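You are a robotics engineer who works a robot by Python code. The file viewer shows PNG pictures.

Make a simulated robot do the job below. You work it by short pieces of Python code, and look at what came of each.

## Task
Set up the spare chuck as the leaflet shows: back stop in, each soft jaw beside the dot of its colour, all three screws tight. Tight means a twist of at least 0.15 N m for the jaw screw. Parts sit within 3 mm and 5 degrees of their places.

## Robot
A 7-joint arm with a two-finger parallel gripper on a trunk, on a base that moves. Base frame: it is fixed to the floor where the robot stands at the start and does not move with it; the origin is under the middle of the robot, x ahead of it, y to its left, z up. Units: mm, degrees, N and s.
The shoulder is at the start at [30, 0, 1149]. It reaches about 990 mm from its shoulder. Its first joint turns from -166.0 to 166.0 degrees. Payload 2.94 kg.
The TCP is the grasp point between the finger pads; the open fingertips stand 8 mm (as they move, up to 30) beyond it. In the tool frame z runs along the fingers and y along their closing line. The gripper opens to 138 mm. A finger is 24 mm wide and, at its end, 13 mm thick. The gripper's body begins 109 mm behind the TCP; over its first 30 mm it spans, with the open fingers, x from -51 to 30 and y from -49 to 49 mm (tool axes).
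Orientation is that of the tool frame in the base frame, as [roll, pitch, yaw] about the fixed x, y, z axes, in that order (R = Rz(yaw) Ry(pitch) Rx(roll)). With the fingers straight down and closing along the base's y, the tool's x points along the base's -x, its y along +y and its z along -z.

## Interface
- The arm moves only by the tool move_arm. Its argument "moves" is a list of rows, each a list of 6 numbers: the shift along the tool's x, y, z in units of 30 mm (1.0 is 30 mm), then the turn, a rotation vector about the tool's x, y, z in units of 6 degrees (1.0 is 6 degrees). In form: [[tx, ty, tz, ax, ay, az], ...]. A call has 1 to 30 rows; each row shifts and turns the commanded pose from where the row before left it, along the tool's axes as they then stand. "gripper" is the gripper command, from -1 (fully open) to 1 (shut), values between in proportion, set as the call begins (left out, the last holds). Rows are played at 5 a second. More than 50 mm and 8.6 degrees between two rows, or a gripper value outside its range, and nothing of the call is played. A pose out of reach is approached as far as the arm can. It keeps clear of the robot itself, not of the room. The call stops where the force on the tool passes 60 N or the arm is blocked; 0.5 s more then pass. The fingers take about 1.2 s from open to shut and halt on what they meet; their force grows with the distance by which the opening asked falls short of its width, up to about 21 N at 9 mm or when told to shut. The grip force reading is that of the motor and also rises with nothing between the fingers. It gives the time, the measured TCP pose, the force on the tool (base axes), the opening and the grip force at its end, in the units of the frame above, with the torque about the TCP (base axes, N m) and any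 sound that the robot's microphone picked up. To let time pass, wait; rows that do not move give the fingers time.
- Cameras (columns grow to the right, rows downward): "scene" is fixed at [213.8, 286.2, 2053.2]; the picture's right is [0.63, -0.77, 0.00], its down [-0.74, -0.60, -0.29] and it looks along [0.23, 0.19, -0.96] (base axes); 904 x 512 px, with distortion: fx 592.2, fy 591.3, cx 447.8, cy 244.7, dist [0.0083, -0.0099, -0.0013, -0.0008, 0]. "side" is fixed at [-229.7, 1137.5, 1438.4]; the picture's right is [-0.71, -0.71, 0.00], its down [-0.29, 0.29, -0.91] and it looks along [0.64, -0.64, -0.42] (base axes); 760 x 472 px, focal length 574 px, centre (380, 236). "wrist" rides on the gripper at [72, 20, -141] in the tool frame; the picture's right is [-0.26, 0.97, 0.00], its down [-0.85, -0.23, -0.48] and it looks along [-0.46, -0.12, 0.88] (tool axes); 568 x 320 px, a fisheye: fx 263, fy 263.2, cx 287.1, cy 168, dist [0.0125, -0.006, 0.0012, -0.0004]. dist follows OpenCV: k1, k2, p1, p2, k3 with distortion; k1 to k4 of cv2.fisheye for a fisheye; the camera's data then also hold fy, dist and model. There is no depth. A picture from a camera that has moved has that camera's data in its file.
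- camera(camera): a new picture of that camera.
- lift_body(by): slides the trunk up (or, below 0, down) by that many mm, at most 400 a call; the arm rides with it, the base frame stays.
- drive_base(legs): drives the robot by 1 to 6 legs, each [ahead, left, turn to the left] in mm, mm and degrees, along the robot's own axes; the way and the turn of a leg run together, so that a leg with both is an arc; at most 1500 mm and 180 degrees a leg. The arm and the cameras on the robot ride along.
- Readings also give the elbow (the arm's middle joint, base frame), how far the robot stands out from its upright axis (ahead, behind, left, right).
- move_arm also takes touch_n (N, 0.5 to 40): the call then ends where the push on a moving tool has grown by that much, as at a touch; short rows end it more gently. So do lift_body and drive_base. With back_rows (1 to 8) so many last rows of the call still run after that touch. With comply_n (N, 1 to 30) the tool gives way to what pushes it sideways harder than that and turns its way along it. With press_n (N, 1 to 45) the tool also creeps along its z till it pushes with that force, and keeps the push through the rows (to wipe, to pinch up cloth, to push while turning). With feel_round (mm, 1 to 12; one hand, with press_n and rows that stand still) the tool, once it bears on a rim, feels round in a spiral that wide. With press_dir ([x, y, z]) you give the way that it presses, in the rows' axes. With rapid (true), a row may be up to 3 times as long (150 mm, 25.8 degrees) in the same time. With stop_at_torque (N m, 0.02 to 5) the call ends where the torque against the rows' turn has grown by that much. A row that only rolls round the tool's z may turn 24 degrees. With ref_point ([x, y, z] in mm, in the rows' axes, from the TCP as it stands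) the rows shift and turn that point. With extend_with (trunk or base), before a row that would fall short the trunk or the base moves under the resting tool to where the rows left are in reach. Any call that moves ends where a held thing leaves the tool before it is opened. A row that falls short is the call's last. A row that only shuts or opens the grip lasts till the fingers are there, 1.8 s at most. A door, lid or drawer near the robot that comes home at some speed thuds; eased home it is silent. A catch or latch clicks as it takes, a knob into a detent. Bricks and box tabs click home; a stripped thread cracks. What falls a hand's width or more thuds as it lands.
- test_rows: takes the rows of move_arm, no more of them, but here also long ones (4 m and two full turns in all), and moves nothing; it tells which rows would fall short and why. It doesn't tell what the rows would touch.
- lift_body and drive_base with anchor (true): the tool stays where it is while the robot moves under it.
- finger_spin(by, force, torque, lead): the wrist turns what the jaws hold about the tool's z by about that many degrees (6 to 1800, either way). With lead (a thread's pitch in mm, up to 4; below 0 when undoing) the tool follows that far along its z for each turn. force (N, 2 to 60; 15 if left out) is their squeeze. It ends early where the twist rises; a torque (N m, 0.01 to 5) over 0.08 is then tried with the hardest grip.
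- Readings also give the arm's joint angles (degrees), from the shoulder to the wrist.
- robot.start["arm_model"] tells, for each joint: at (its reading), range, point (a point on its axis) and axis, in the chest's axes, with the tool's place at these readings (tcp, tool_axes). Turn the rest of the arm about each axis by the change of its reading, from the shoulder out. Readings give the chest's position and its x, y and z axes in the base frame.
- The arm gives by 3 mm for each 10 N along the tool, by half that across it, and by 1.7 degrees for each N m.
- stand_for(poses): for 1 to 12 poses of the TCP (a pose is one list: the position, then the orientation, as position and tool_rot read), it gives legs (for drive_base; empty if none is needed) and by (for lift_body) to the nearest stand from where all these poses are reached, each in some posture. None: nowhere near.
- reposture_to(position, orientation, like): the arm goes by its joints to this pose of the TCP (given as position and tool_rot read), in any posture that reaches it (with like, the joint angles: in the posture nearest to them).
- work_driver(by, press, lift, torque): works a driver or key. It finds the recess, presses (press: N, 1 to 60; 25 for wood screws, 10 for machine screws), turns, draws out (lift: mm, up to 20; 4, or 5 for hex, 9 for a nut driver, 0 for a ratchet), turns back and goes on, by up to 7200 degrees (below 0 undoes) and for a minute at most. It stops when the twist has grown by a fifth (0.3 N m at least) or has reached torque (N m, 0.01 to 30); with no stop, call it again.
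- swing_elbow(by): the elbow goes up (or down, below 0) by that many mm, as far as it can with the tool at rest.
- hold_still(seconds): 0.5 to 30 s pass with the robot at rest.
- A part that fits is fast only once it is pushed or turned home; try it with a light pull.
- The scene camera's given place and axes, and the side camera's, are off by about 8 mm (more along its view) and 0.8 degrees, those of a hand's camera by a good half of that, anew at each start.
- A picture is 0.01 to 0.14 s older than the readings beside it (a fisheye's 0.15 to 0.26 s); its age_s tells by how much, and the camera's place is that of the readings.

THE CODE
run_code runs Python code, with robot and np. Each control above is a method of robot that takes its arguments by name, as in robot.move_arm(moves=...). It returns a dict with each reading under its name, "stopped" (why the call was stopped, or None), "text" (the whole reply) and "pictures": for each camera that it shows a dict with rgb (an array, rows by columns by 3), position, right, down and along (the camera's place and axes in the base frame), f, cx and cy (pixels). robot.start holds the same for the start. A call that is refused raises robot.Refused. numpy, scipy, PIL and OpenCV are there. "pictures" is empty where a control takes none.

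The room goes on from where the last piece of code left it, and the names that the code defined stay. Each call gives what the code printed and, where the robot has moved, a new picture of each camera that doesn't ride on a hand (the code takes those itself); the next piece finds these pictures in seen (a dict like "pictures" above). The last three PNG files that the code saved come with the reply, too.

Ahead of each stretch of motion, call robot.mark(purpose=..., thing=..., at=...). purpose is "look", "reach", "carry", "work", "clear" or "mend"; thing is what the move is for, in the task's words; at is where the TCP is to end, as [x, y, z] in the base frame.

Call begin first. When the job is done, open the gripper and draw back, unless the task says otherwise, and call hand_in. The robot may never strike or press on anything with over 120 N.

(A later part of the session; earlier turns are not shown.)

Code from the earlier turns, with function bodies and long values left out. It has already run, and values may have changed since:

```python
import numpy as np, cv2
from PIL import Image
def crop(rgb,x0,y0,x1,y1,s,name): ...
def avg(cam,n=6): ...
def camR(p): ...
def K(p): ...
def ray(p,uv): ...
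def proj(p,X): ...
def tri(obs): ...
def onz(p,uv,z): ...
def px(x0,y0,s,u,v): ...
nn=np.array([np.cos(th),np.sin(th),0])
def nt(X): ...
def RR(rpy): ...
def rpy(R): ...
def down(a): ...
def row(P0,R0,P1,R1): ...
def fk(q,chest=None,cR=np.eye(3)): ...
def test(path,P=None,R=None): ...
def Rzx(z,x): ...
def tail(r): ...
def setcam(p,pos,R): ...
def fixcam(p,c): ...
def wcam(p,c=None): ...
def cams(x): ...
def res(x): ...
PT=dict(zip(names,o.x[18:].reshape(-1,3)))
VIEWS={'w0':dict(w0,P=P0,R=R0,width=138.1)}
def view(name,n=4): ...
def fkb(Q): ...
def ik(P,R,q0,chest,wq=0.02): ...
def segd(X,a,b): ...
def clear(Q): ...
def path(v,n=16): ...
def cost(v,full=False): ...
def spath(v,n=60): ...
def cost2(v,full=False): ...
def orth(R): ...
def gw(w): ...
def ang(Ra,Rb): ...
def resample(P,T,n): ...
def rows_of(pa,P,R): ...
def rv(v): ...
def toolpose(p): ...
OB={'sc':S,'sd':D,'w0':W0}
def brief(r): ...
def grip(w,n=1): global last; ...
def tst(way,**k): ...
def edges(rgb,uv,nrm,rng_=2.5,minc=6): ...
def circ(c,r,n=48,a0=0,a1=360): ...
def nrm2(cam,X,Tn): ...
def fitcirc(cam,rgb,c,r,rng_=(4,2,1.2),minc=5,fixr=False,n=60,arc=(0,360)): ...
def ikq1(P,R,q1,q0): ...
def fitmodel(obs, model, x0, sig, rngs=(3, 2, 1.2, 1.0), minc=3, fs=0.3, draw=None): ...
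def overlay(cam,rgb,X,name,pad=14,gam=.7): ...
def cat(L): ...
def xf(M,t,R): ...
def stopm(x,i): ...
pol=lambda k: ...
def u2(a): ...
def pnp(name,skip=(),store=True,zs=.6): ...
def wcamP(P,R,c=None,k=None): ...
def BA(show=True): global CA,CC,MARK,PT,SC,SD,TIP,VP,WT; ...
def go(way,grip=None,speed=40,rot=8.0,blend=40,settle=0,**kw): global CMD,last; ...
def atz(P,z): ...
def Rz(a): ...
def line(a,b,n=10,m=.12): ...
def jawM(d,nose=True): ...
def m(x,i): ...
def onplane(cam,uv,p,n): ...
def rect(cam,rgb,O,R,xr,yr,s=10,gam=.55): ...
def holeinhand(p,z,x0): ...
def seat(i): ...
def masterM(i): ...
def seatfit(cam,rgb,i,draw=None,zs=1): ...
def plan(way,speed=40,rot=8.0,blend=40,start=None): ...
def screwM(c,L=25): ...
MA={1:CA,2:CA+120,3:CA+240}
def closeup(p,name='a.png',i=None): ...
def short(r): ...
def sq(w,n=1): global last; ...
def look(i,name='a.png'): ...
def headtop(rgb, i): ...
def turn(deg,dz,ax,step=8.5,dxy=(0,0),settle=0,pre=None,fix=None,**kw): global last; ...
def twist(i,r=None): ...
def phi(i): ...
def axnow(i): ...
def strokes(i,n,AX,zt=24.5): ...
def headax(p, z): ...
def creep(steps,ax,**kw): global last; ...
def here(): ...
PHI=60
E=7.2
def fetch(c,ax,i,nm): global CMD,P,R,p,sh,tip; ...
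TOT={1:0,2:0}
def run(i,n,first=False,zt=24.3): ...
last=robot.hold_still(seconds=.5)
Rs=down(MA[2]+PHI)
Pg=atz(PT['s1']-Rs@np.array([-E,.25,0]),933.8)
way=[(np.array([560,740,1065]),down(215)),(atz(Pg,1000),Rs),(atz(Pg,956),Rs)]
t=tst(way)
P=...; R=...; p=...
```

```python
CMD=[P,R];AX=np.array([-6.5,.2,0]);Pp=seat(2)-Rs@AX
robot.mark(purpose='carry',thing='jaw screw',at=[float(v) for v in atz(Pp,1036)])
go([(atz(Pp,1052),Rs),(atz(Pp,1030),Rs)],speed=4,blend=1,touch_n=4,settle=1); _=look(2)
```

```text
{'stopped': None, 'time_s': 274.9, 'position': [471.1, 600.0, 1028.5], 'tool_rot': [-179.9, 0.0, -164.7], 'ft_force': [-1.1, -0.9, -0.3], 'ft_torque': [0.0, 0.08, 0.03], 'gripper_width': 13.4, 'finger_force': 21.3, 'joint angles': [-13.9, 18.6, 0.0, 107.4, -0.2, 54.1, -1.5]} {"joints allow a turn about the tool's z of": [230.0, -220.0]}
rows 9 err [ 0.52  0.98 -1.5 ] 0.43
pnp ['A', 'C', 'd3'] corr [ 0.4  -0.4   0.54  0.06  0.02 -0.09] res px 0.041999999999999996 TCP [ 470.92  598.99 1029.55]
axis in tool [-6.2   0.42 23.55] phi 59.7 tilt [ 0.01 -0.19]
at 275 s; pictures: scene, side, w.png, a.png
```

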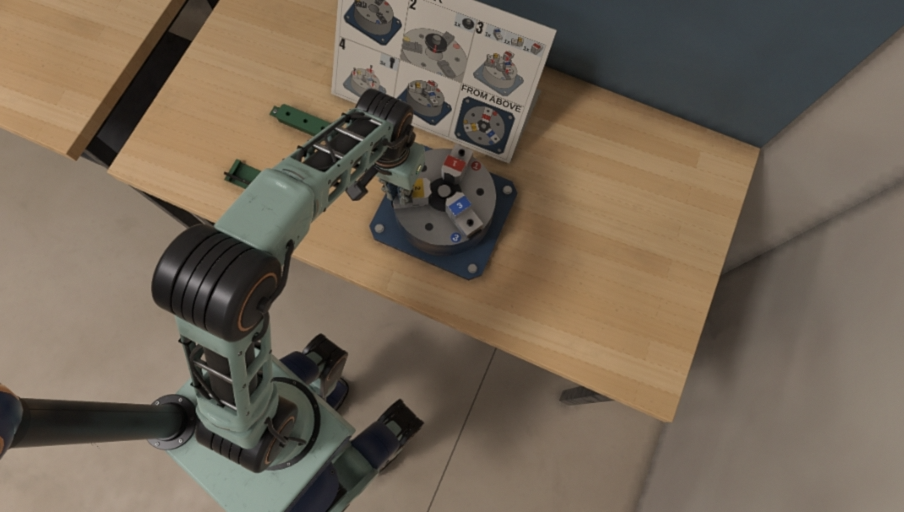

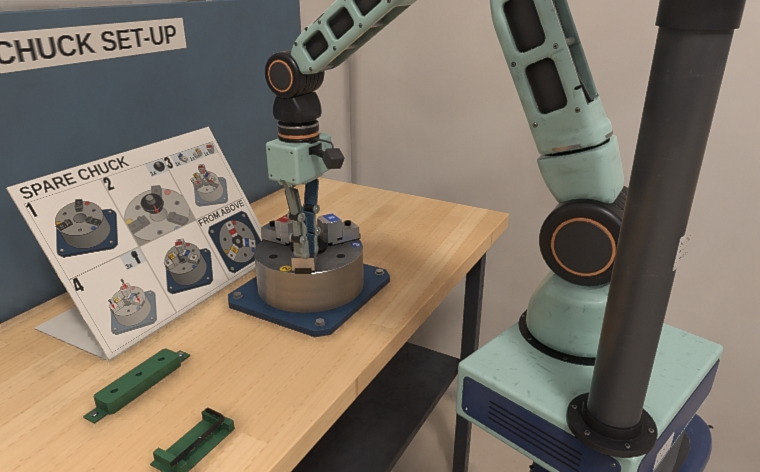

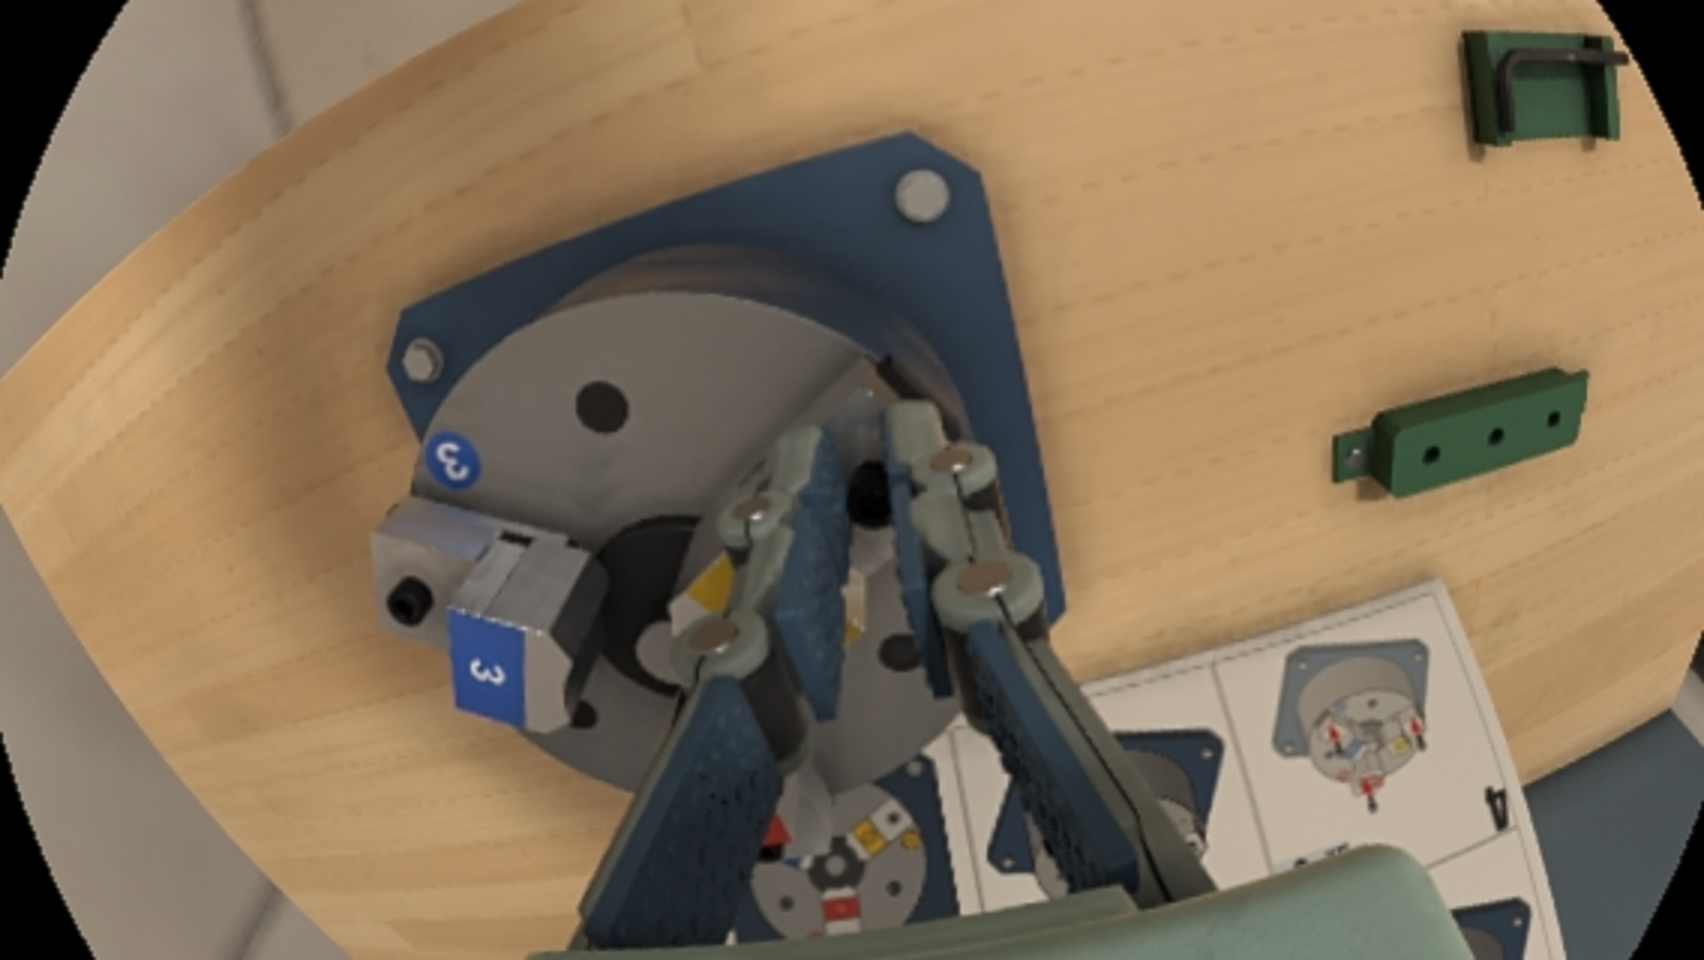

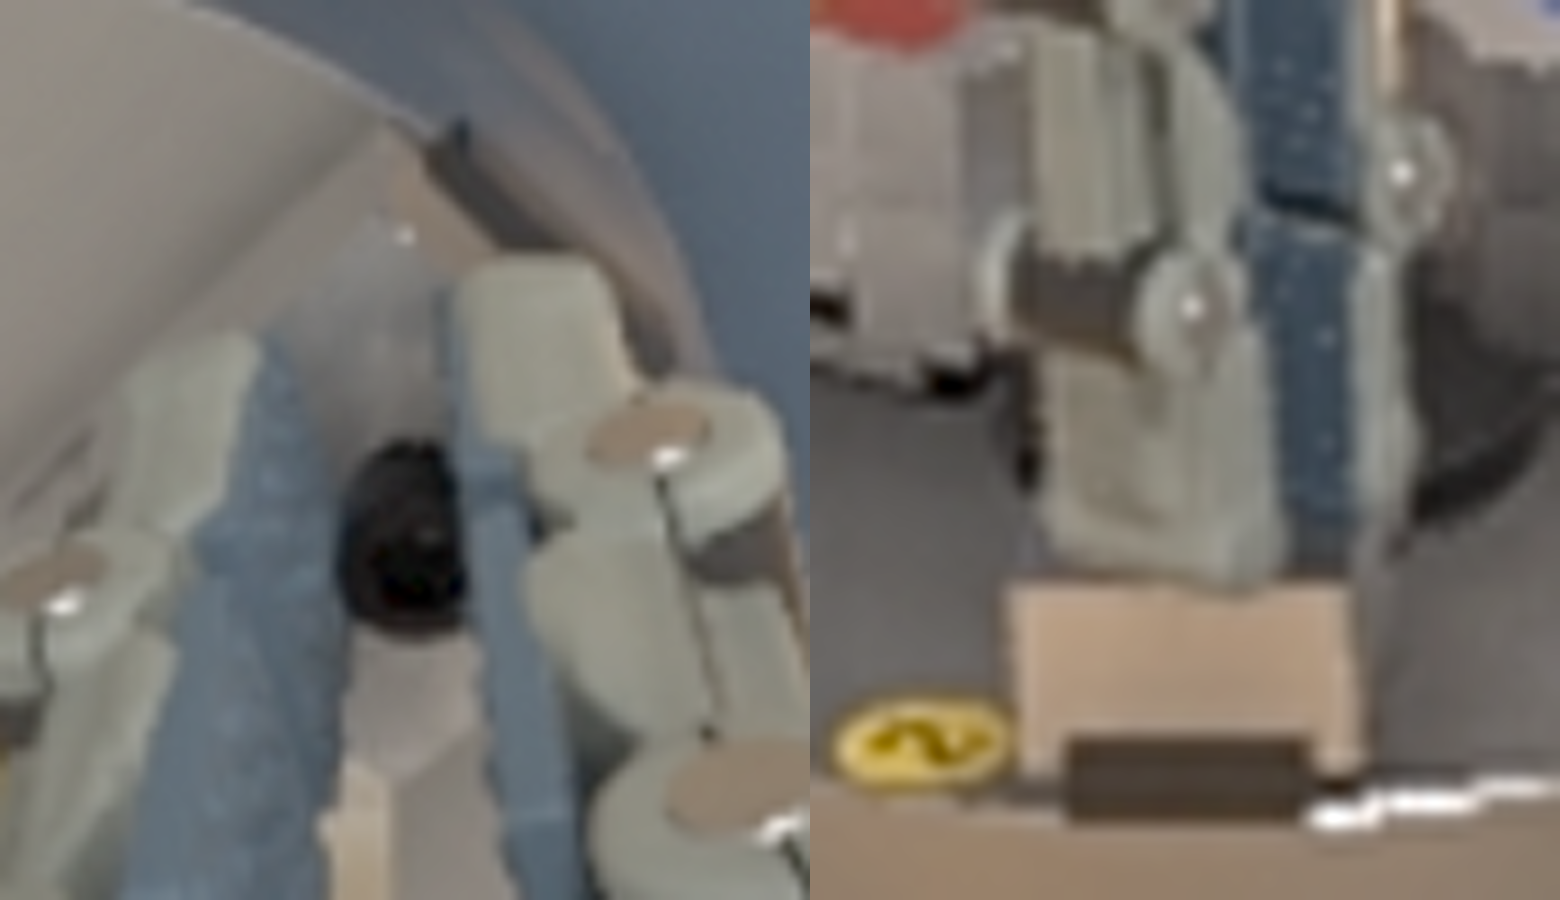

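```python
p,P,R,ax=_
for z in (17,18,18.5,19): print(z,headax(p,z))
try: print(headtop(p,2))
except Exception as e: print(e)
print(TOT,PHI,last['ft_force'])
```

```text
17 (array([-6.05,  0.35, 17.  ]), 6.4, 31, 0.09)
18 (array([-6.61,  0.19, 18.  ]), 6.4, 31, 0.11)
18.5 (array([-6.89,  0.11, 18.5 ]), 6.4, 31, 0.11)
19 (array([-7.16,  0.03, 19.  ]), 6.4, 31, 0.1)
'dict' object has no attribute 'astype'
{1: np.float64(1447.6999999999998), 2: 0} 60 [-1.1, -0.9, -0.3]
at 275 s; pictures: none, as the robot has not moved
```

```python
robot.mark(purpose='work',thing='jaw screw',at=[float(v) for v in atz(Pp,1030)])
run(2,1,first=True)
if not last['stopped']:
    AX=np.array([-7.0,.2,0]); run(2,4)
_=look(2)
```

```text
278.3 [478.7, 608.0, 1029.2] yaw 76.1 F [1.5, -4.3, 0.3] T [-0.06, -0.02, 0.04] w 13.4 21.2 | None {}
  twist 0.021 phi -59.6 total 119
281.0 [471.0, 600.3, 1029.2] yaw -163.6 F [0.4, -0.4, -0.4] T [0.0, 0.0, 0.01] w 16.9 0.1 | None {}
  ax [-6.06 -1.36 23.17] [-6.52  0.17] 40
283.9 [477.8, 606.4, 1028.5] yaw 75.1 F [3.3, -1.3, -0.2] T [-0.03, -0.03, 0.05] w 13.3 20.5 | None {}
  twist 0.031 phi -60.6 total 241
286.3 [469.6, 599.3, 1029.2] yaw -164.6 F [0.0, -0.6, -0.8] T [0.01, 0.01, 0.03] w 16.7 0.0 | None {}
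  ax [-7.3   0.32 23.63] [-7.43  0.44] 40
288.9 [478.6, 608.1, 1028.9] yaw 75.5 F [2.2, 1.0, -0.1] T [0.02, -0.02, 0.05] w 13.2 21.4 | None {}
  twist 0.036 phi -60.2 total 360
291.4 [469.1, 600.3, 1030.2] yaw -164.4 F [-0.3, 0.6, 0.3] T [-0.05, -0.01, -0.03] w 16.9 0.0 | None {}
  ax [-7.85 -1.2  24.42] [-8.5   0.11] 40
294.2 [479.1, 609.0, 1029.6] yaw 75.7 F [2.7, 0.9, -0.8] T [-0.01, 0.0, 0.0] w 12.9 20.7 | None {}
  twist -0.02 phi -60.0 total 480
296.8 [469.5, 599.9, 1028.8] yaw -164.3 F [0.2, 0.7, 0.5] T [0.03, -0.02, 0.01] w 16.6 0.1 | None {}
  ax [-6.71 -0.72 23.52] [-7.15 -0.03] 40
300.2 [479.1, 607.8, 1030.2] yaw 75.9 F [3.3, -0.1, 0.3] T [0.04, -0.02, 0.03] w 13.2 21.1 | None {}
  twist 0.007 phi -59.8 total 600
303.3 [470.4, 599.2, 1030.9] yaw -164.4 F [-0.2, -0.1, -0.1] T [0.01, 0.02, -0.02] w 16.2 0.1 | None {}
pnp ['A', 'C', 'd3'] corr [-1.44 -0.24  0.44  0.    0.02 -0.1 ] res px 0.0936 TCP [ 469.19  598.41 1031.73]
axis in tool [-7.98  0.24 25.75] phi 60.1 tilt [-0.04  0.34]
at 303 s; pictures: scene, side, w.png, a.png
```

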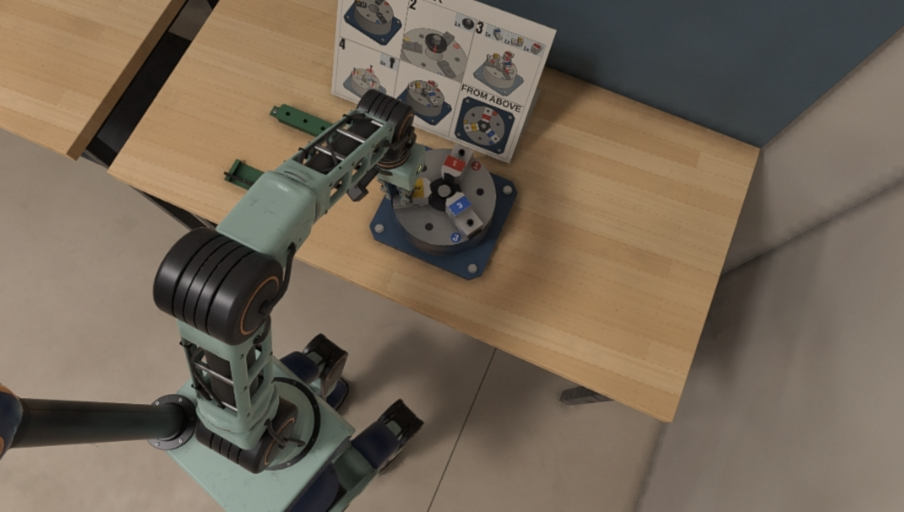

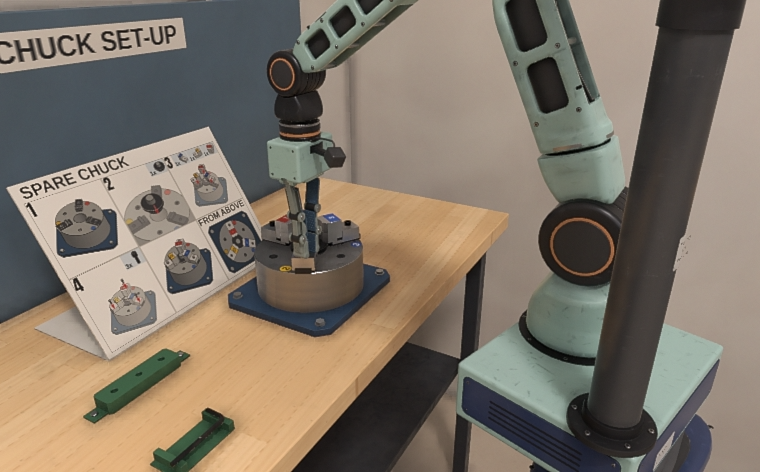

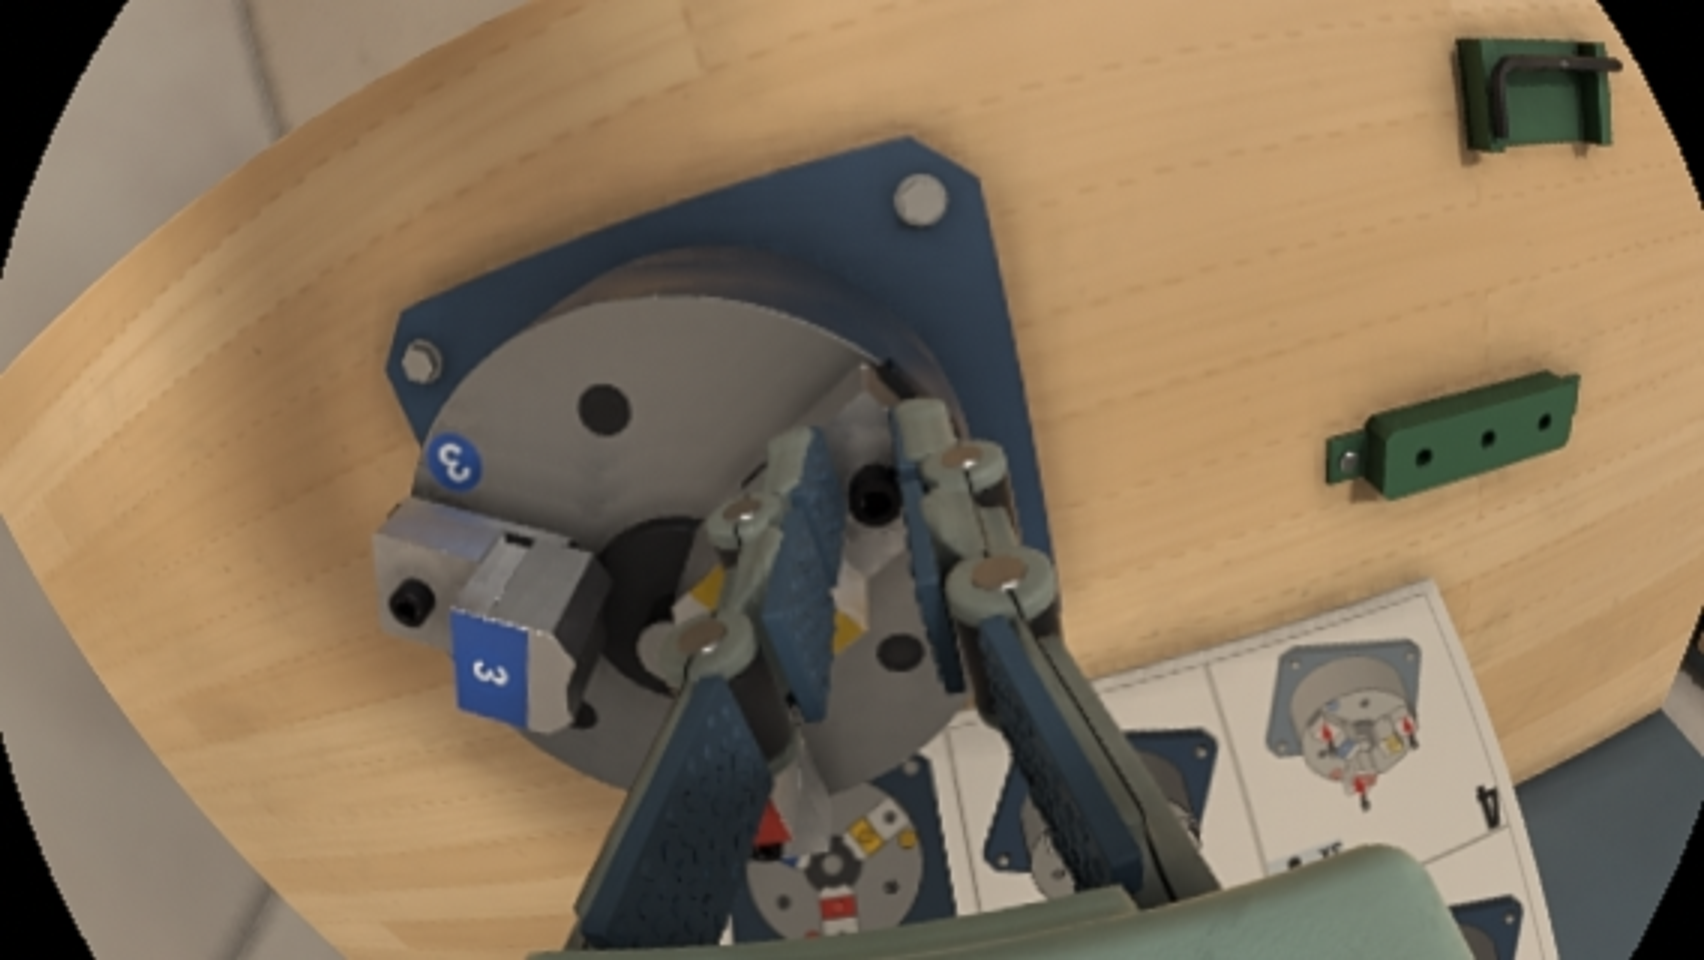

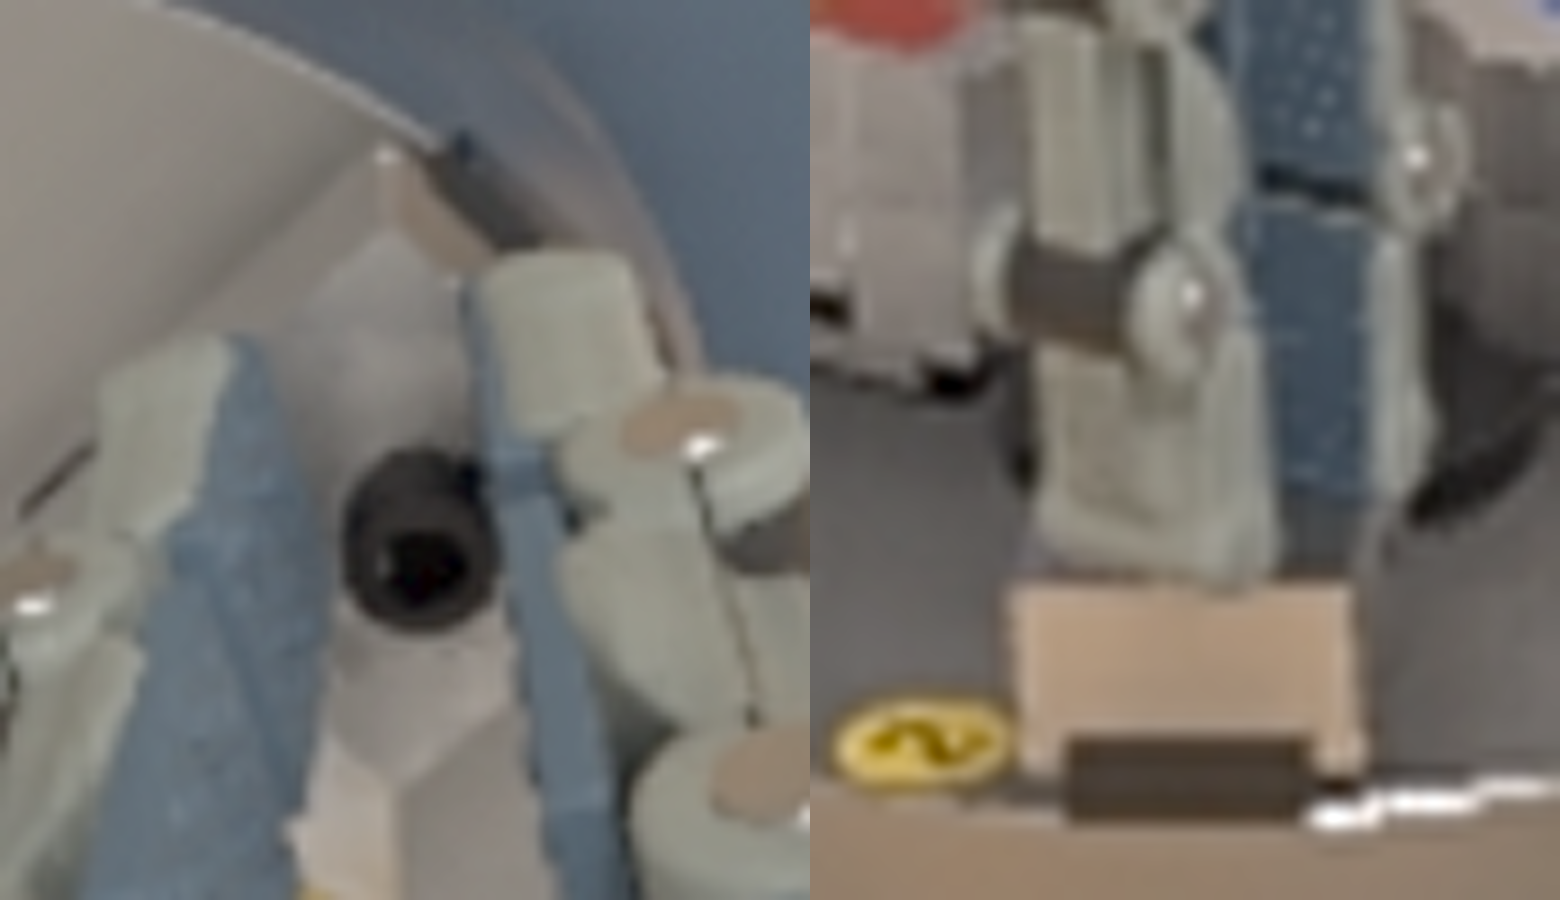

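```python
p,P,R,ax=_
for z in (19,20,21,22,23): f=headax(p,z); print(z,f[0][:2]-ax[:2],f[2],'head top over step',round(ax[2]+6-z,1))
```

```text
19 [1.4  0.41] 39 head top over step 12.7
20 [0.83 0.27] 39 head top over step 11.7
21 [0.26 0.13] 39 head top over step 10.7
22 [-0.31 -0.01] 40 head top over step 9.7
23 [-0.87 -0.15] 40 head top over step 8.7
at 303 s; pictures: none, as the robot has not moved
```

```python
run(2,9)
_=look(2)
```

```text
ax [-6.13  0.53 25.31] [-8.17  0.26] 40
306.4 [479.3, 607.8, 1029.7] yaw 75.7 F [2.0, -2.2, -1.0] T [-0.06, 0.01, 0.05] w 13.2 20.9 | None {}
  twist 0.031 phi -60.0 total 720
308.6 [469.5, 598.8, 1029.7] yaw -164.1 F [0.2, 0.1, -0.6] T [0.0, -0.01, -0.02] w 16.8 0.1 | None {}
  ax [-7.63  0.47 23.78] [-7.17 -0.13] 40
311.2 [478.7, 608.6, 1029.3] yaw 75.7 F [3.5, -0.4, 0.1] T [0.06, -0.02, 0.03] w 13.3 21.1 | None {}
  twist 0.003 phi -60.0 total 840
313.4 [468.3, 599.4, 1030.4] yaw -164.2 F [0.2, -0.3, 0.2] T [-0.01, 0.04, 0.0] w 16.8 0.1 | None {}
  ax [-7.55 -0.48 24.68] [-8.24  0.27] 40
316.2 [479.3, 608.1, 1029.4] yaw 75.5 F [1.6, 0.5, -0.4] T [0.0, 0.01, 0.0] w 13.0 21.0 | None {}
  twist -0.01 phi -60.2 total 960
318.7 [470.8, 599.6, 1029.6] yaw -164.3 F [-0.6, 0.6, 0.3] T [0.01, 0.01, -0.01] w 16.9 0.0 | None {}
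  ax [-6.02 -0.18 23.75] [-7.15 -0.2 ] 40
321.4 [478.6, 608.7, 1029.4] yaw 75.4 F [2.4, -2.6, 0.4] T [-0.09, -0.17, 0.04] w 13.1 20.9 | None {}
  twist 0.017 phi -60.3 total 1081
324.0 [470.2, 599.4, 1029.6] yaw -164.0 F [0.3, -0.3, -0.4] T [-0.02, 0.01, 0.01] w 16.0 0.0 | None {}
  ax [-6.46 -0.18 23.8 ] [-7.12 -1.03] 40
326.9 [477.9, 607.5, 1029.4] yaw 74.9 F [2.0, 1.0, -0.2] T [0.0, -0.02, 0.06] w 13.3 20.9 | None {}
  twist 0.048 phi -60.8 total 1202
329.4 [469.5, 601.0, 1029.8] yaw -164.5 F [-0.4, 0.3, 0.0] T [0.02, -0.03, -0.01] w 16.1 0.0 | None {}
  ax [-7.04 -0.78 24.13] [-7.82  0.36] 40
333.2 [478.8, 607.6, 1030.5] yaw 75.6 F [3.0, -0.8, 0.3] T [-0.03, -0.03, 0.05] w 11.8 20.8 | None {}
  twist 0.028 phi -60.1 total 1322
335.9 [470.2, 599.9, 1029.1] yaw -164.2 F [0.0, -0.3, 0.5] T [-0.01, 0.0, -0.02] w 16.0 0.1 | None {}
  ax [-5.96 -0.56 23.32] [-7.46 -0.39] 40
340.2 [478.7, 608.3, 1030.2] yaw 76.2 F [1.2, -1.6, -0.2] T [0.0, 0.01, -0.1] w 11.5 20.9 | stopped in row 17: the torque grew by the amount asked; the commanded pose is now the measured one {}
  twist -0.112 phi -59.5 total 1441
pnp ['A', 'd2'] corr [-0.36 -0.46  0.38 -0.02 -0.    0.03] res px 0.044399999999999995 TCP [ 478.36  607.53 1030.63]
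axis in tool [-6.92  0.03 24.59] phi -59.5 tilt [0.11 0.38]
at 340 s; pictures: scene, side, w.png, a.png
```

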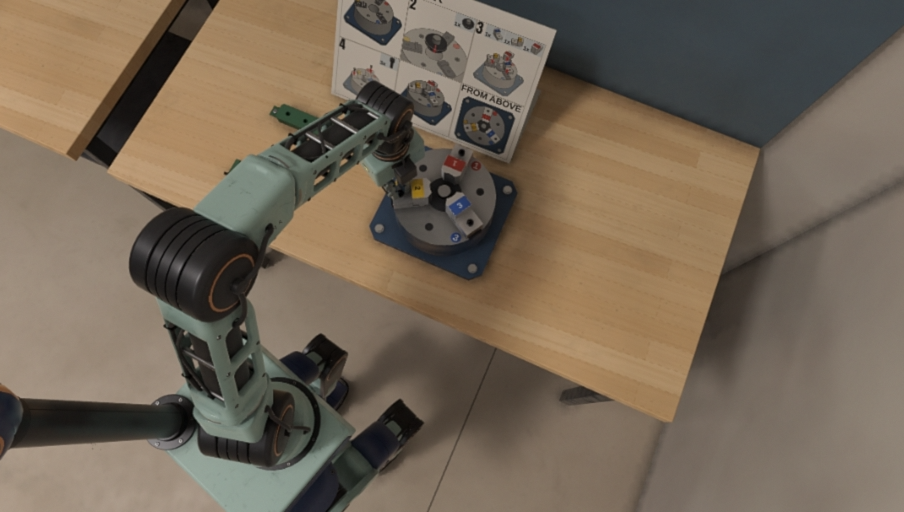

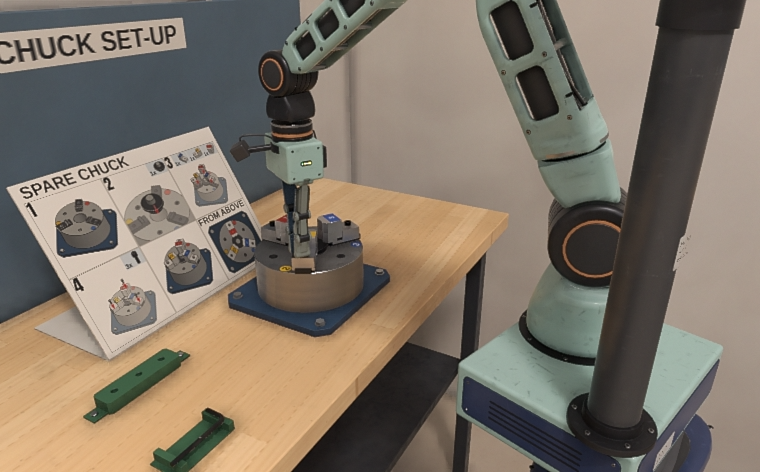

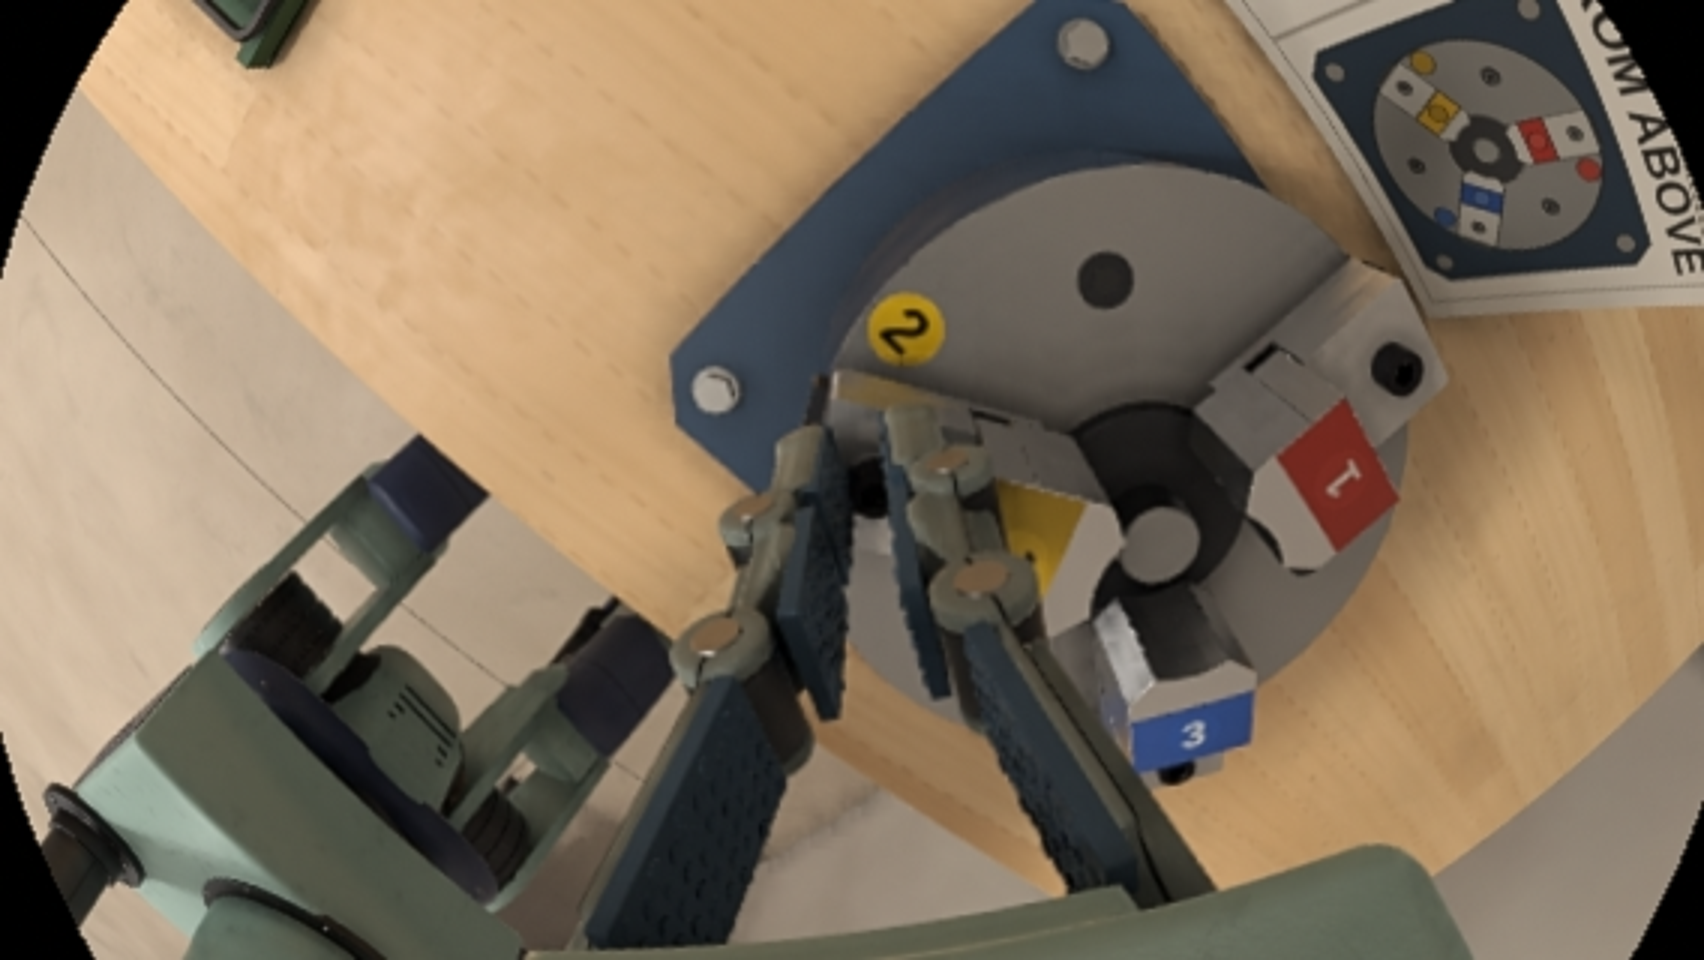

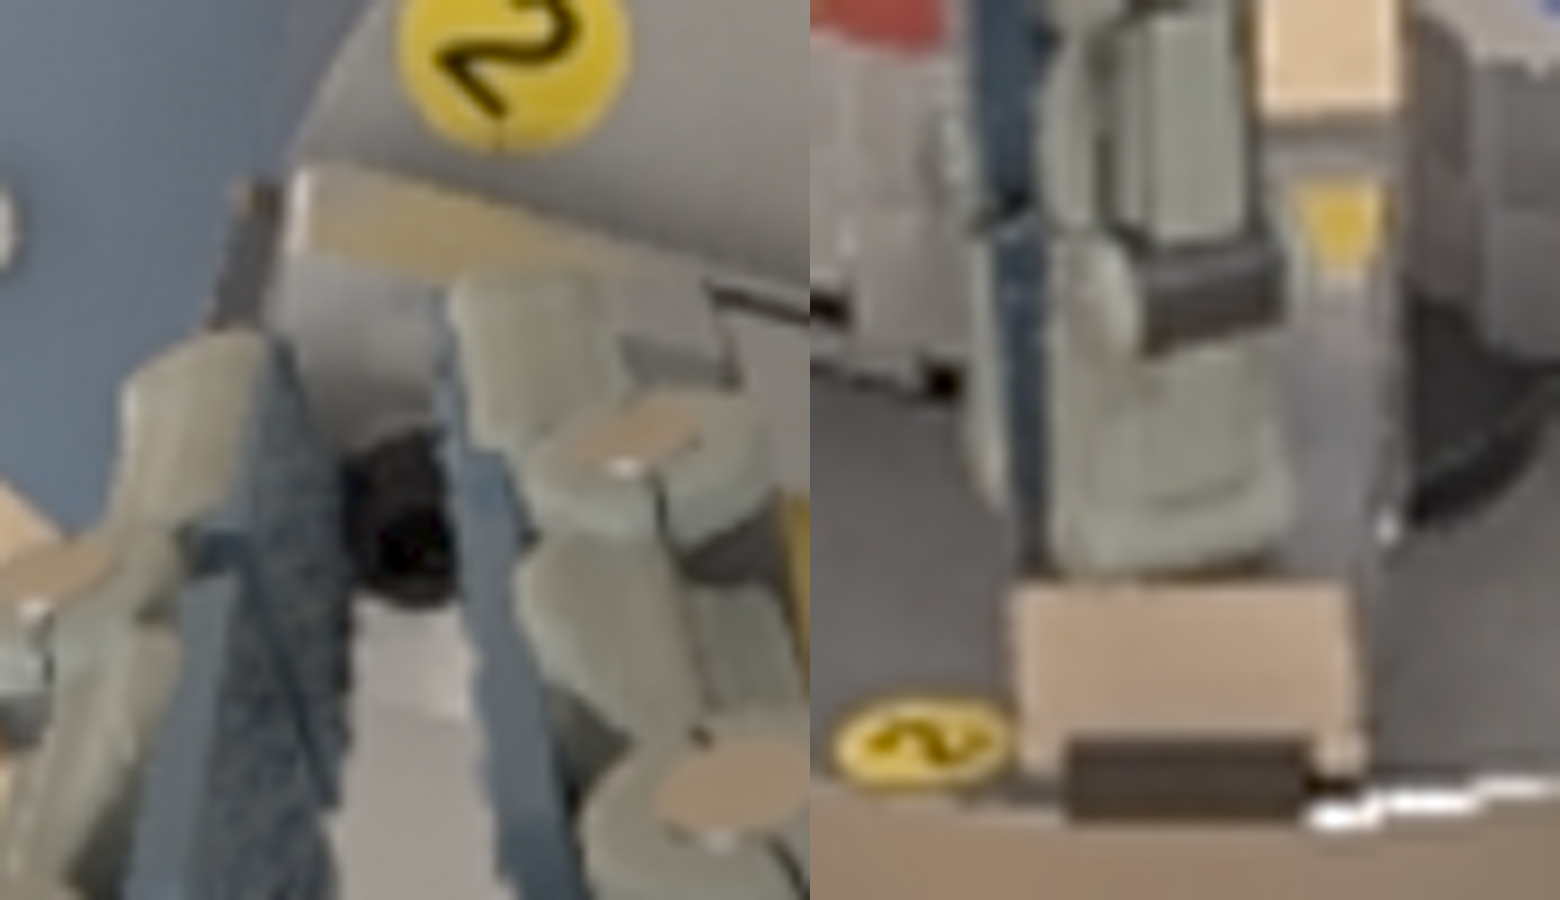

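```python
robot.mark(purpose='clear',thing='jaw screw',at=[478,608,1075])
sq(16.4,2); _=look(2,None)
p=view('y_open',12);P,R=pnp('y_open',store=False)
print({k:(np.round(v['P']).tolist(),round(v['width'],1)) for k,v in VIEWS.items() if 'P' in v})
```

```text
341.0 [478.6, 608.4, 1030.1] yaw 76.5 F [0.22, -0.54, 0.37] T [-0.02, -0.01, -0.03] w 16.1 0.2 | None {}
pnp ['A', 'd2'] corr [ 0.09 -0.1   0.46 -0.01  0.01 -0.05] res px 0.0588 TCP [ 478.19  607.8  1030.67]
axis in tool [-7.12  0.21 24.64] phi -59.1 tilt [0.07 0.34]
pnp ['A', 'd2'] corr [ 0.1  -0.1   0.46 -0.01  0.01 -0.05] res px 0.0588 TCP [ 478.19  607.8  1030.67]
{'w0': ([2.0, 354.0, 1263.0], 138.1), 'w1': ([182.0, 537.0, 1262.0], 138.1), 'w2': ([623.0, 94.0, 1021.0], 49.7), 'w3': ([616.0, 102.0, 933.0], 49.7), 'w4': ([608.0, 130.0, 1050.0], 23.6), 'w5': ([560.0, 430.0, 1061.0], 23.6), 'w6': ([540.0, 546.0, 1032.0], 23.6), 'w7': ([540.0, 545.0, 1032.0], 23.6), 'w8': ([723.0, 381.0, 974.0], 56.3), 'w9': ([723.0, 382.0, 927.0], 37.9), 'w10': ([499.0, 582.0, 1037.0], 37.9), 'w11': ([497.0, 581.0, 1025.0], 37.9), 'w12': ([881.0, 292.0, 975.0], 55.7), 'w13': ([883.0, 293.0, 927.0], 37.7), 'w14': ([522.0, 493.0, 1040.0], 37.7), 'w15': ([523.0, 491.0, 1024.0], 37.7), 'w16': ([847.0, 428.0, 990.0], 55.5), 'w17': ([846.0, 428.0, 929.0], 38.3), 'w18': ([588.0, 560.0, 1040.0], 38.3), 'w19': ([588.0, 558.0, 1026.0], 38.3), 'w20': ([411.0, 868.0, 1085.0], 53.6), 'w21': ([513.0, 850.0, 958.0], 24.7), 'w22': ([515.0, 850.0, 930.0], 12.8), 'w23': ([518.0, 458.0, 1054.0], 12.8), 'w24': ([520.0, 459.0, 1032.0], 12.8), 'w25': ([520.0, 459.0, 1030.0], 16.4), 'w26': ([508.0, 461.0, 1030.0], 13.1), 'w27': ([522.0, 457.0, 1029.0], 16.8), 'w28': ([519.0, 458.0, 1031.0], 16.4), 'w29': ([519.0, 459.0, 1031.0], 16.0), 'w30': ([519.0, 459.0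, 1029.0], 15.9), 'tmp': ([520.0, 458.0, 1030.0], 16.1), 'w31': ([520.0, 458.0, 1029.0], 16.8), 'w32': ([515.0, 455.0, 1028.0], 12.7), 'w33': ([510.0, 458.0, 1028.0], 12.9), 'w34': ([516.0, 463.0, 1030.0], 15.8), 's2a': ([500.0, 902.0, 954.0], 24.9), 's2b': ([502.0, 905.0, 935.0], 13.2), 's2c': ([617.0, 572.0, 1058.0], 13.2), 'w35': ([616.0, 574.0, 1030.0], 13.2), 'w36': ([618.0, 575.0, 1029.0], 16.3), 'w37': ([617.0, 574.0, 1032.0], 15.9), 's1a': ([479.0, 935.0, 955.0], 25.1), 's1b': ([482.0, 935.0, 933.0], 13.4), 's1c': ([469.0, 599.0, 1056.0], 13.4), 'w38': ([471.0, 600.0, 1028.0], 13.4), 'w39': ([470.0, 599.0, 1031.0], 16.2), 'w40': ([479.0, 608.0, 1030.0], 11.5), 'w41': ([479.0, 608.0, 1030.0], 16.1), 'y_open': ([479.0, 608.0, 1030.0], 16.1)}
at 341 s; pictures: scene, side, w.png
```

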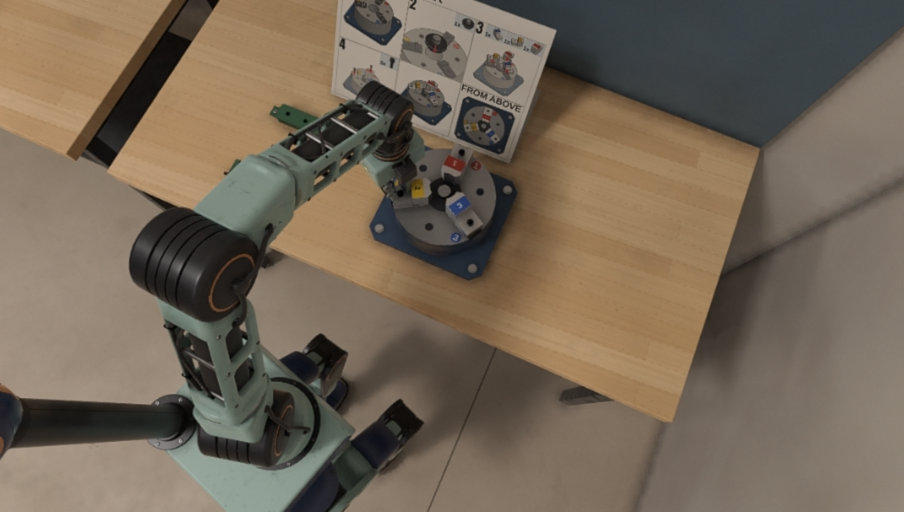

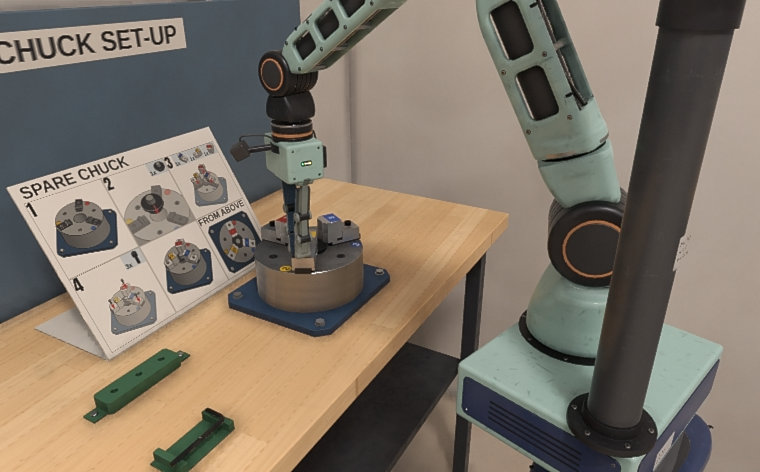

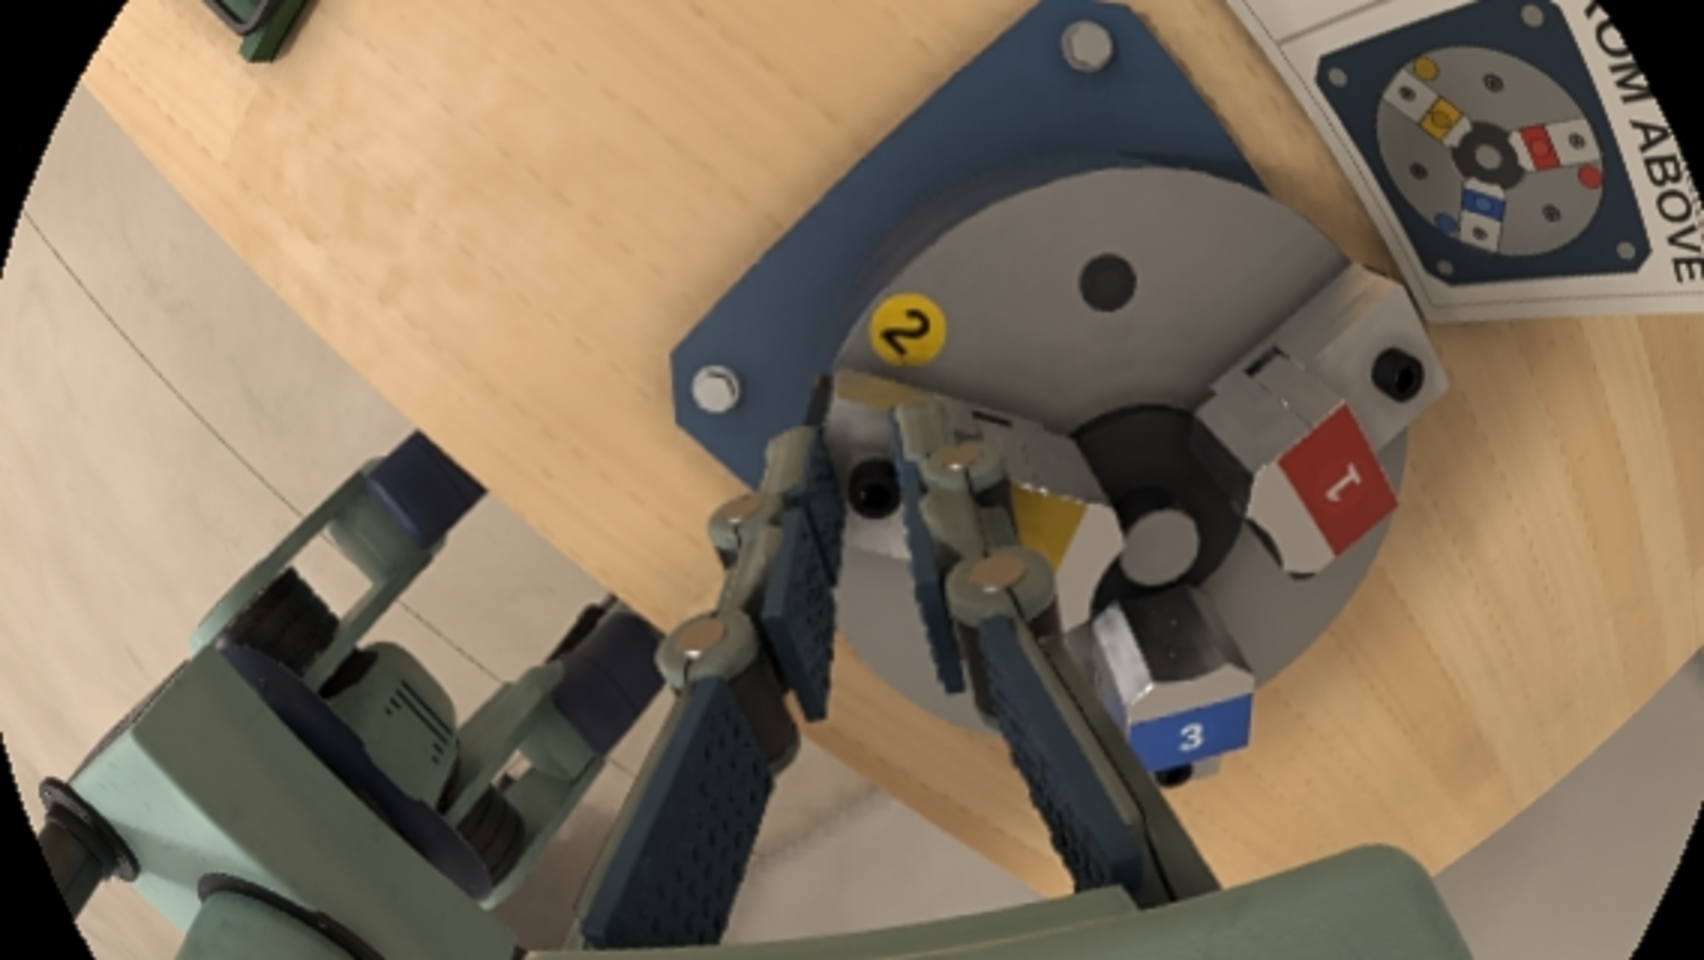

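```python
import io,contextlib
def quiet(f,*a,**k):
    with contextlib.redirect_stdout(io.StringIO()): return f(*a,**k)
def headpatch(name,i,s=14,h=9):
    P,R=quiet(pnp,name,store=False);cam=wcamP(P,R);g=VIEWS[name]['rgb'].astype(np.float32).mean(2)
    xs=np.arange(-h,h,1/s)+.5/s;X,Y=np.meshgrid(xs,-xs);O=seat(i)+[0,0,6.6]
    uv=proj(cam,np.c_[X.ravel(),Y.ravel(),0*X.ravel()]+O).reshape(*X.shape,2).astype(np.float32)
    return cv2.remap(g,uv[...,0],uv[...,1],cv2.INTER_LANCZOS4)
L=[('y_open',2),('w39',2),('y_open',1),('w40',1),('w34',3),('w35',3),('w36',3),('w37',3),('s1c',3),('w38',3),('w39',3),('w37',1)]
ims=[]
for n,i in L:
    im=np.clip(headpatch(n,i)*5,0,255).astype(np.uint8);im=np.dstack([im]*3);cv2.putText(im,'%s %d'%(n,i),(3,15),0,.5,(255,0,0),1);ims.append(im)
Image.fromarray(np.vstack([np.hstack(ims[:4]),np.hstack(ims[4:8]),np.hstack(ims[8:])])).save('a.png')
```

```text
at 341 s; pictures: a.png
```

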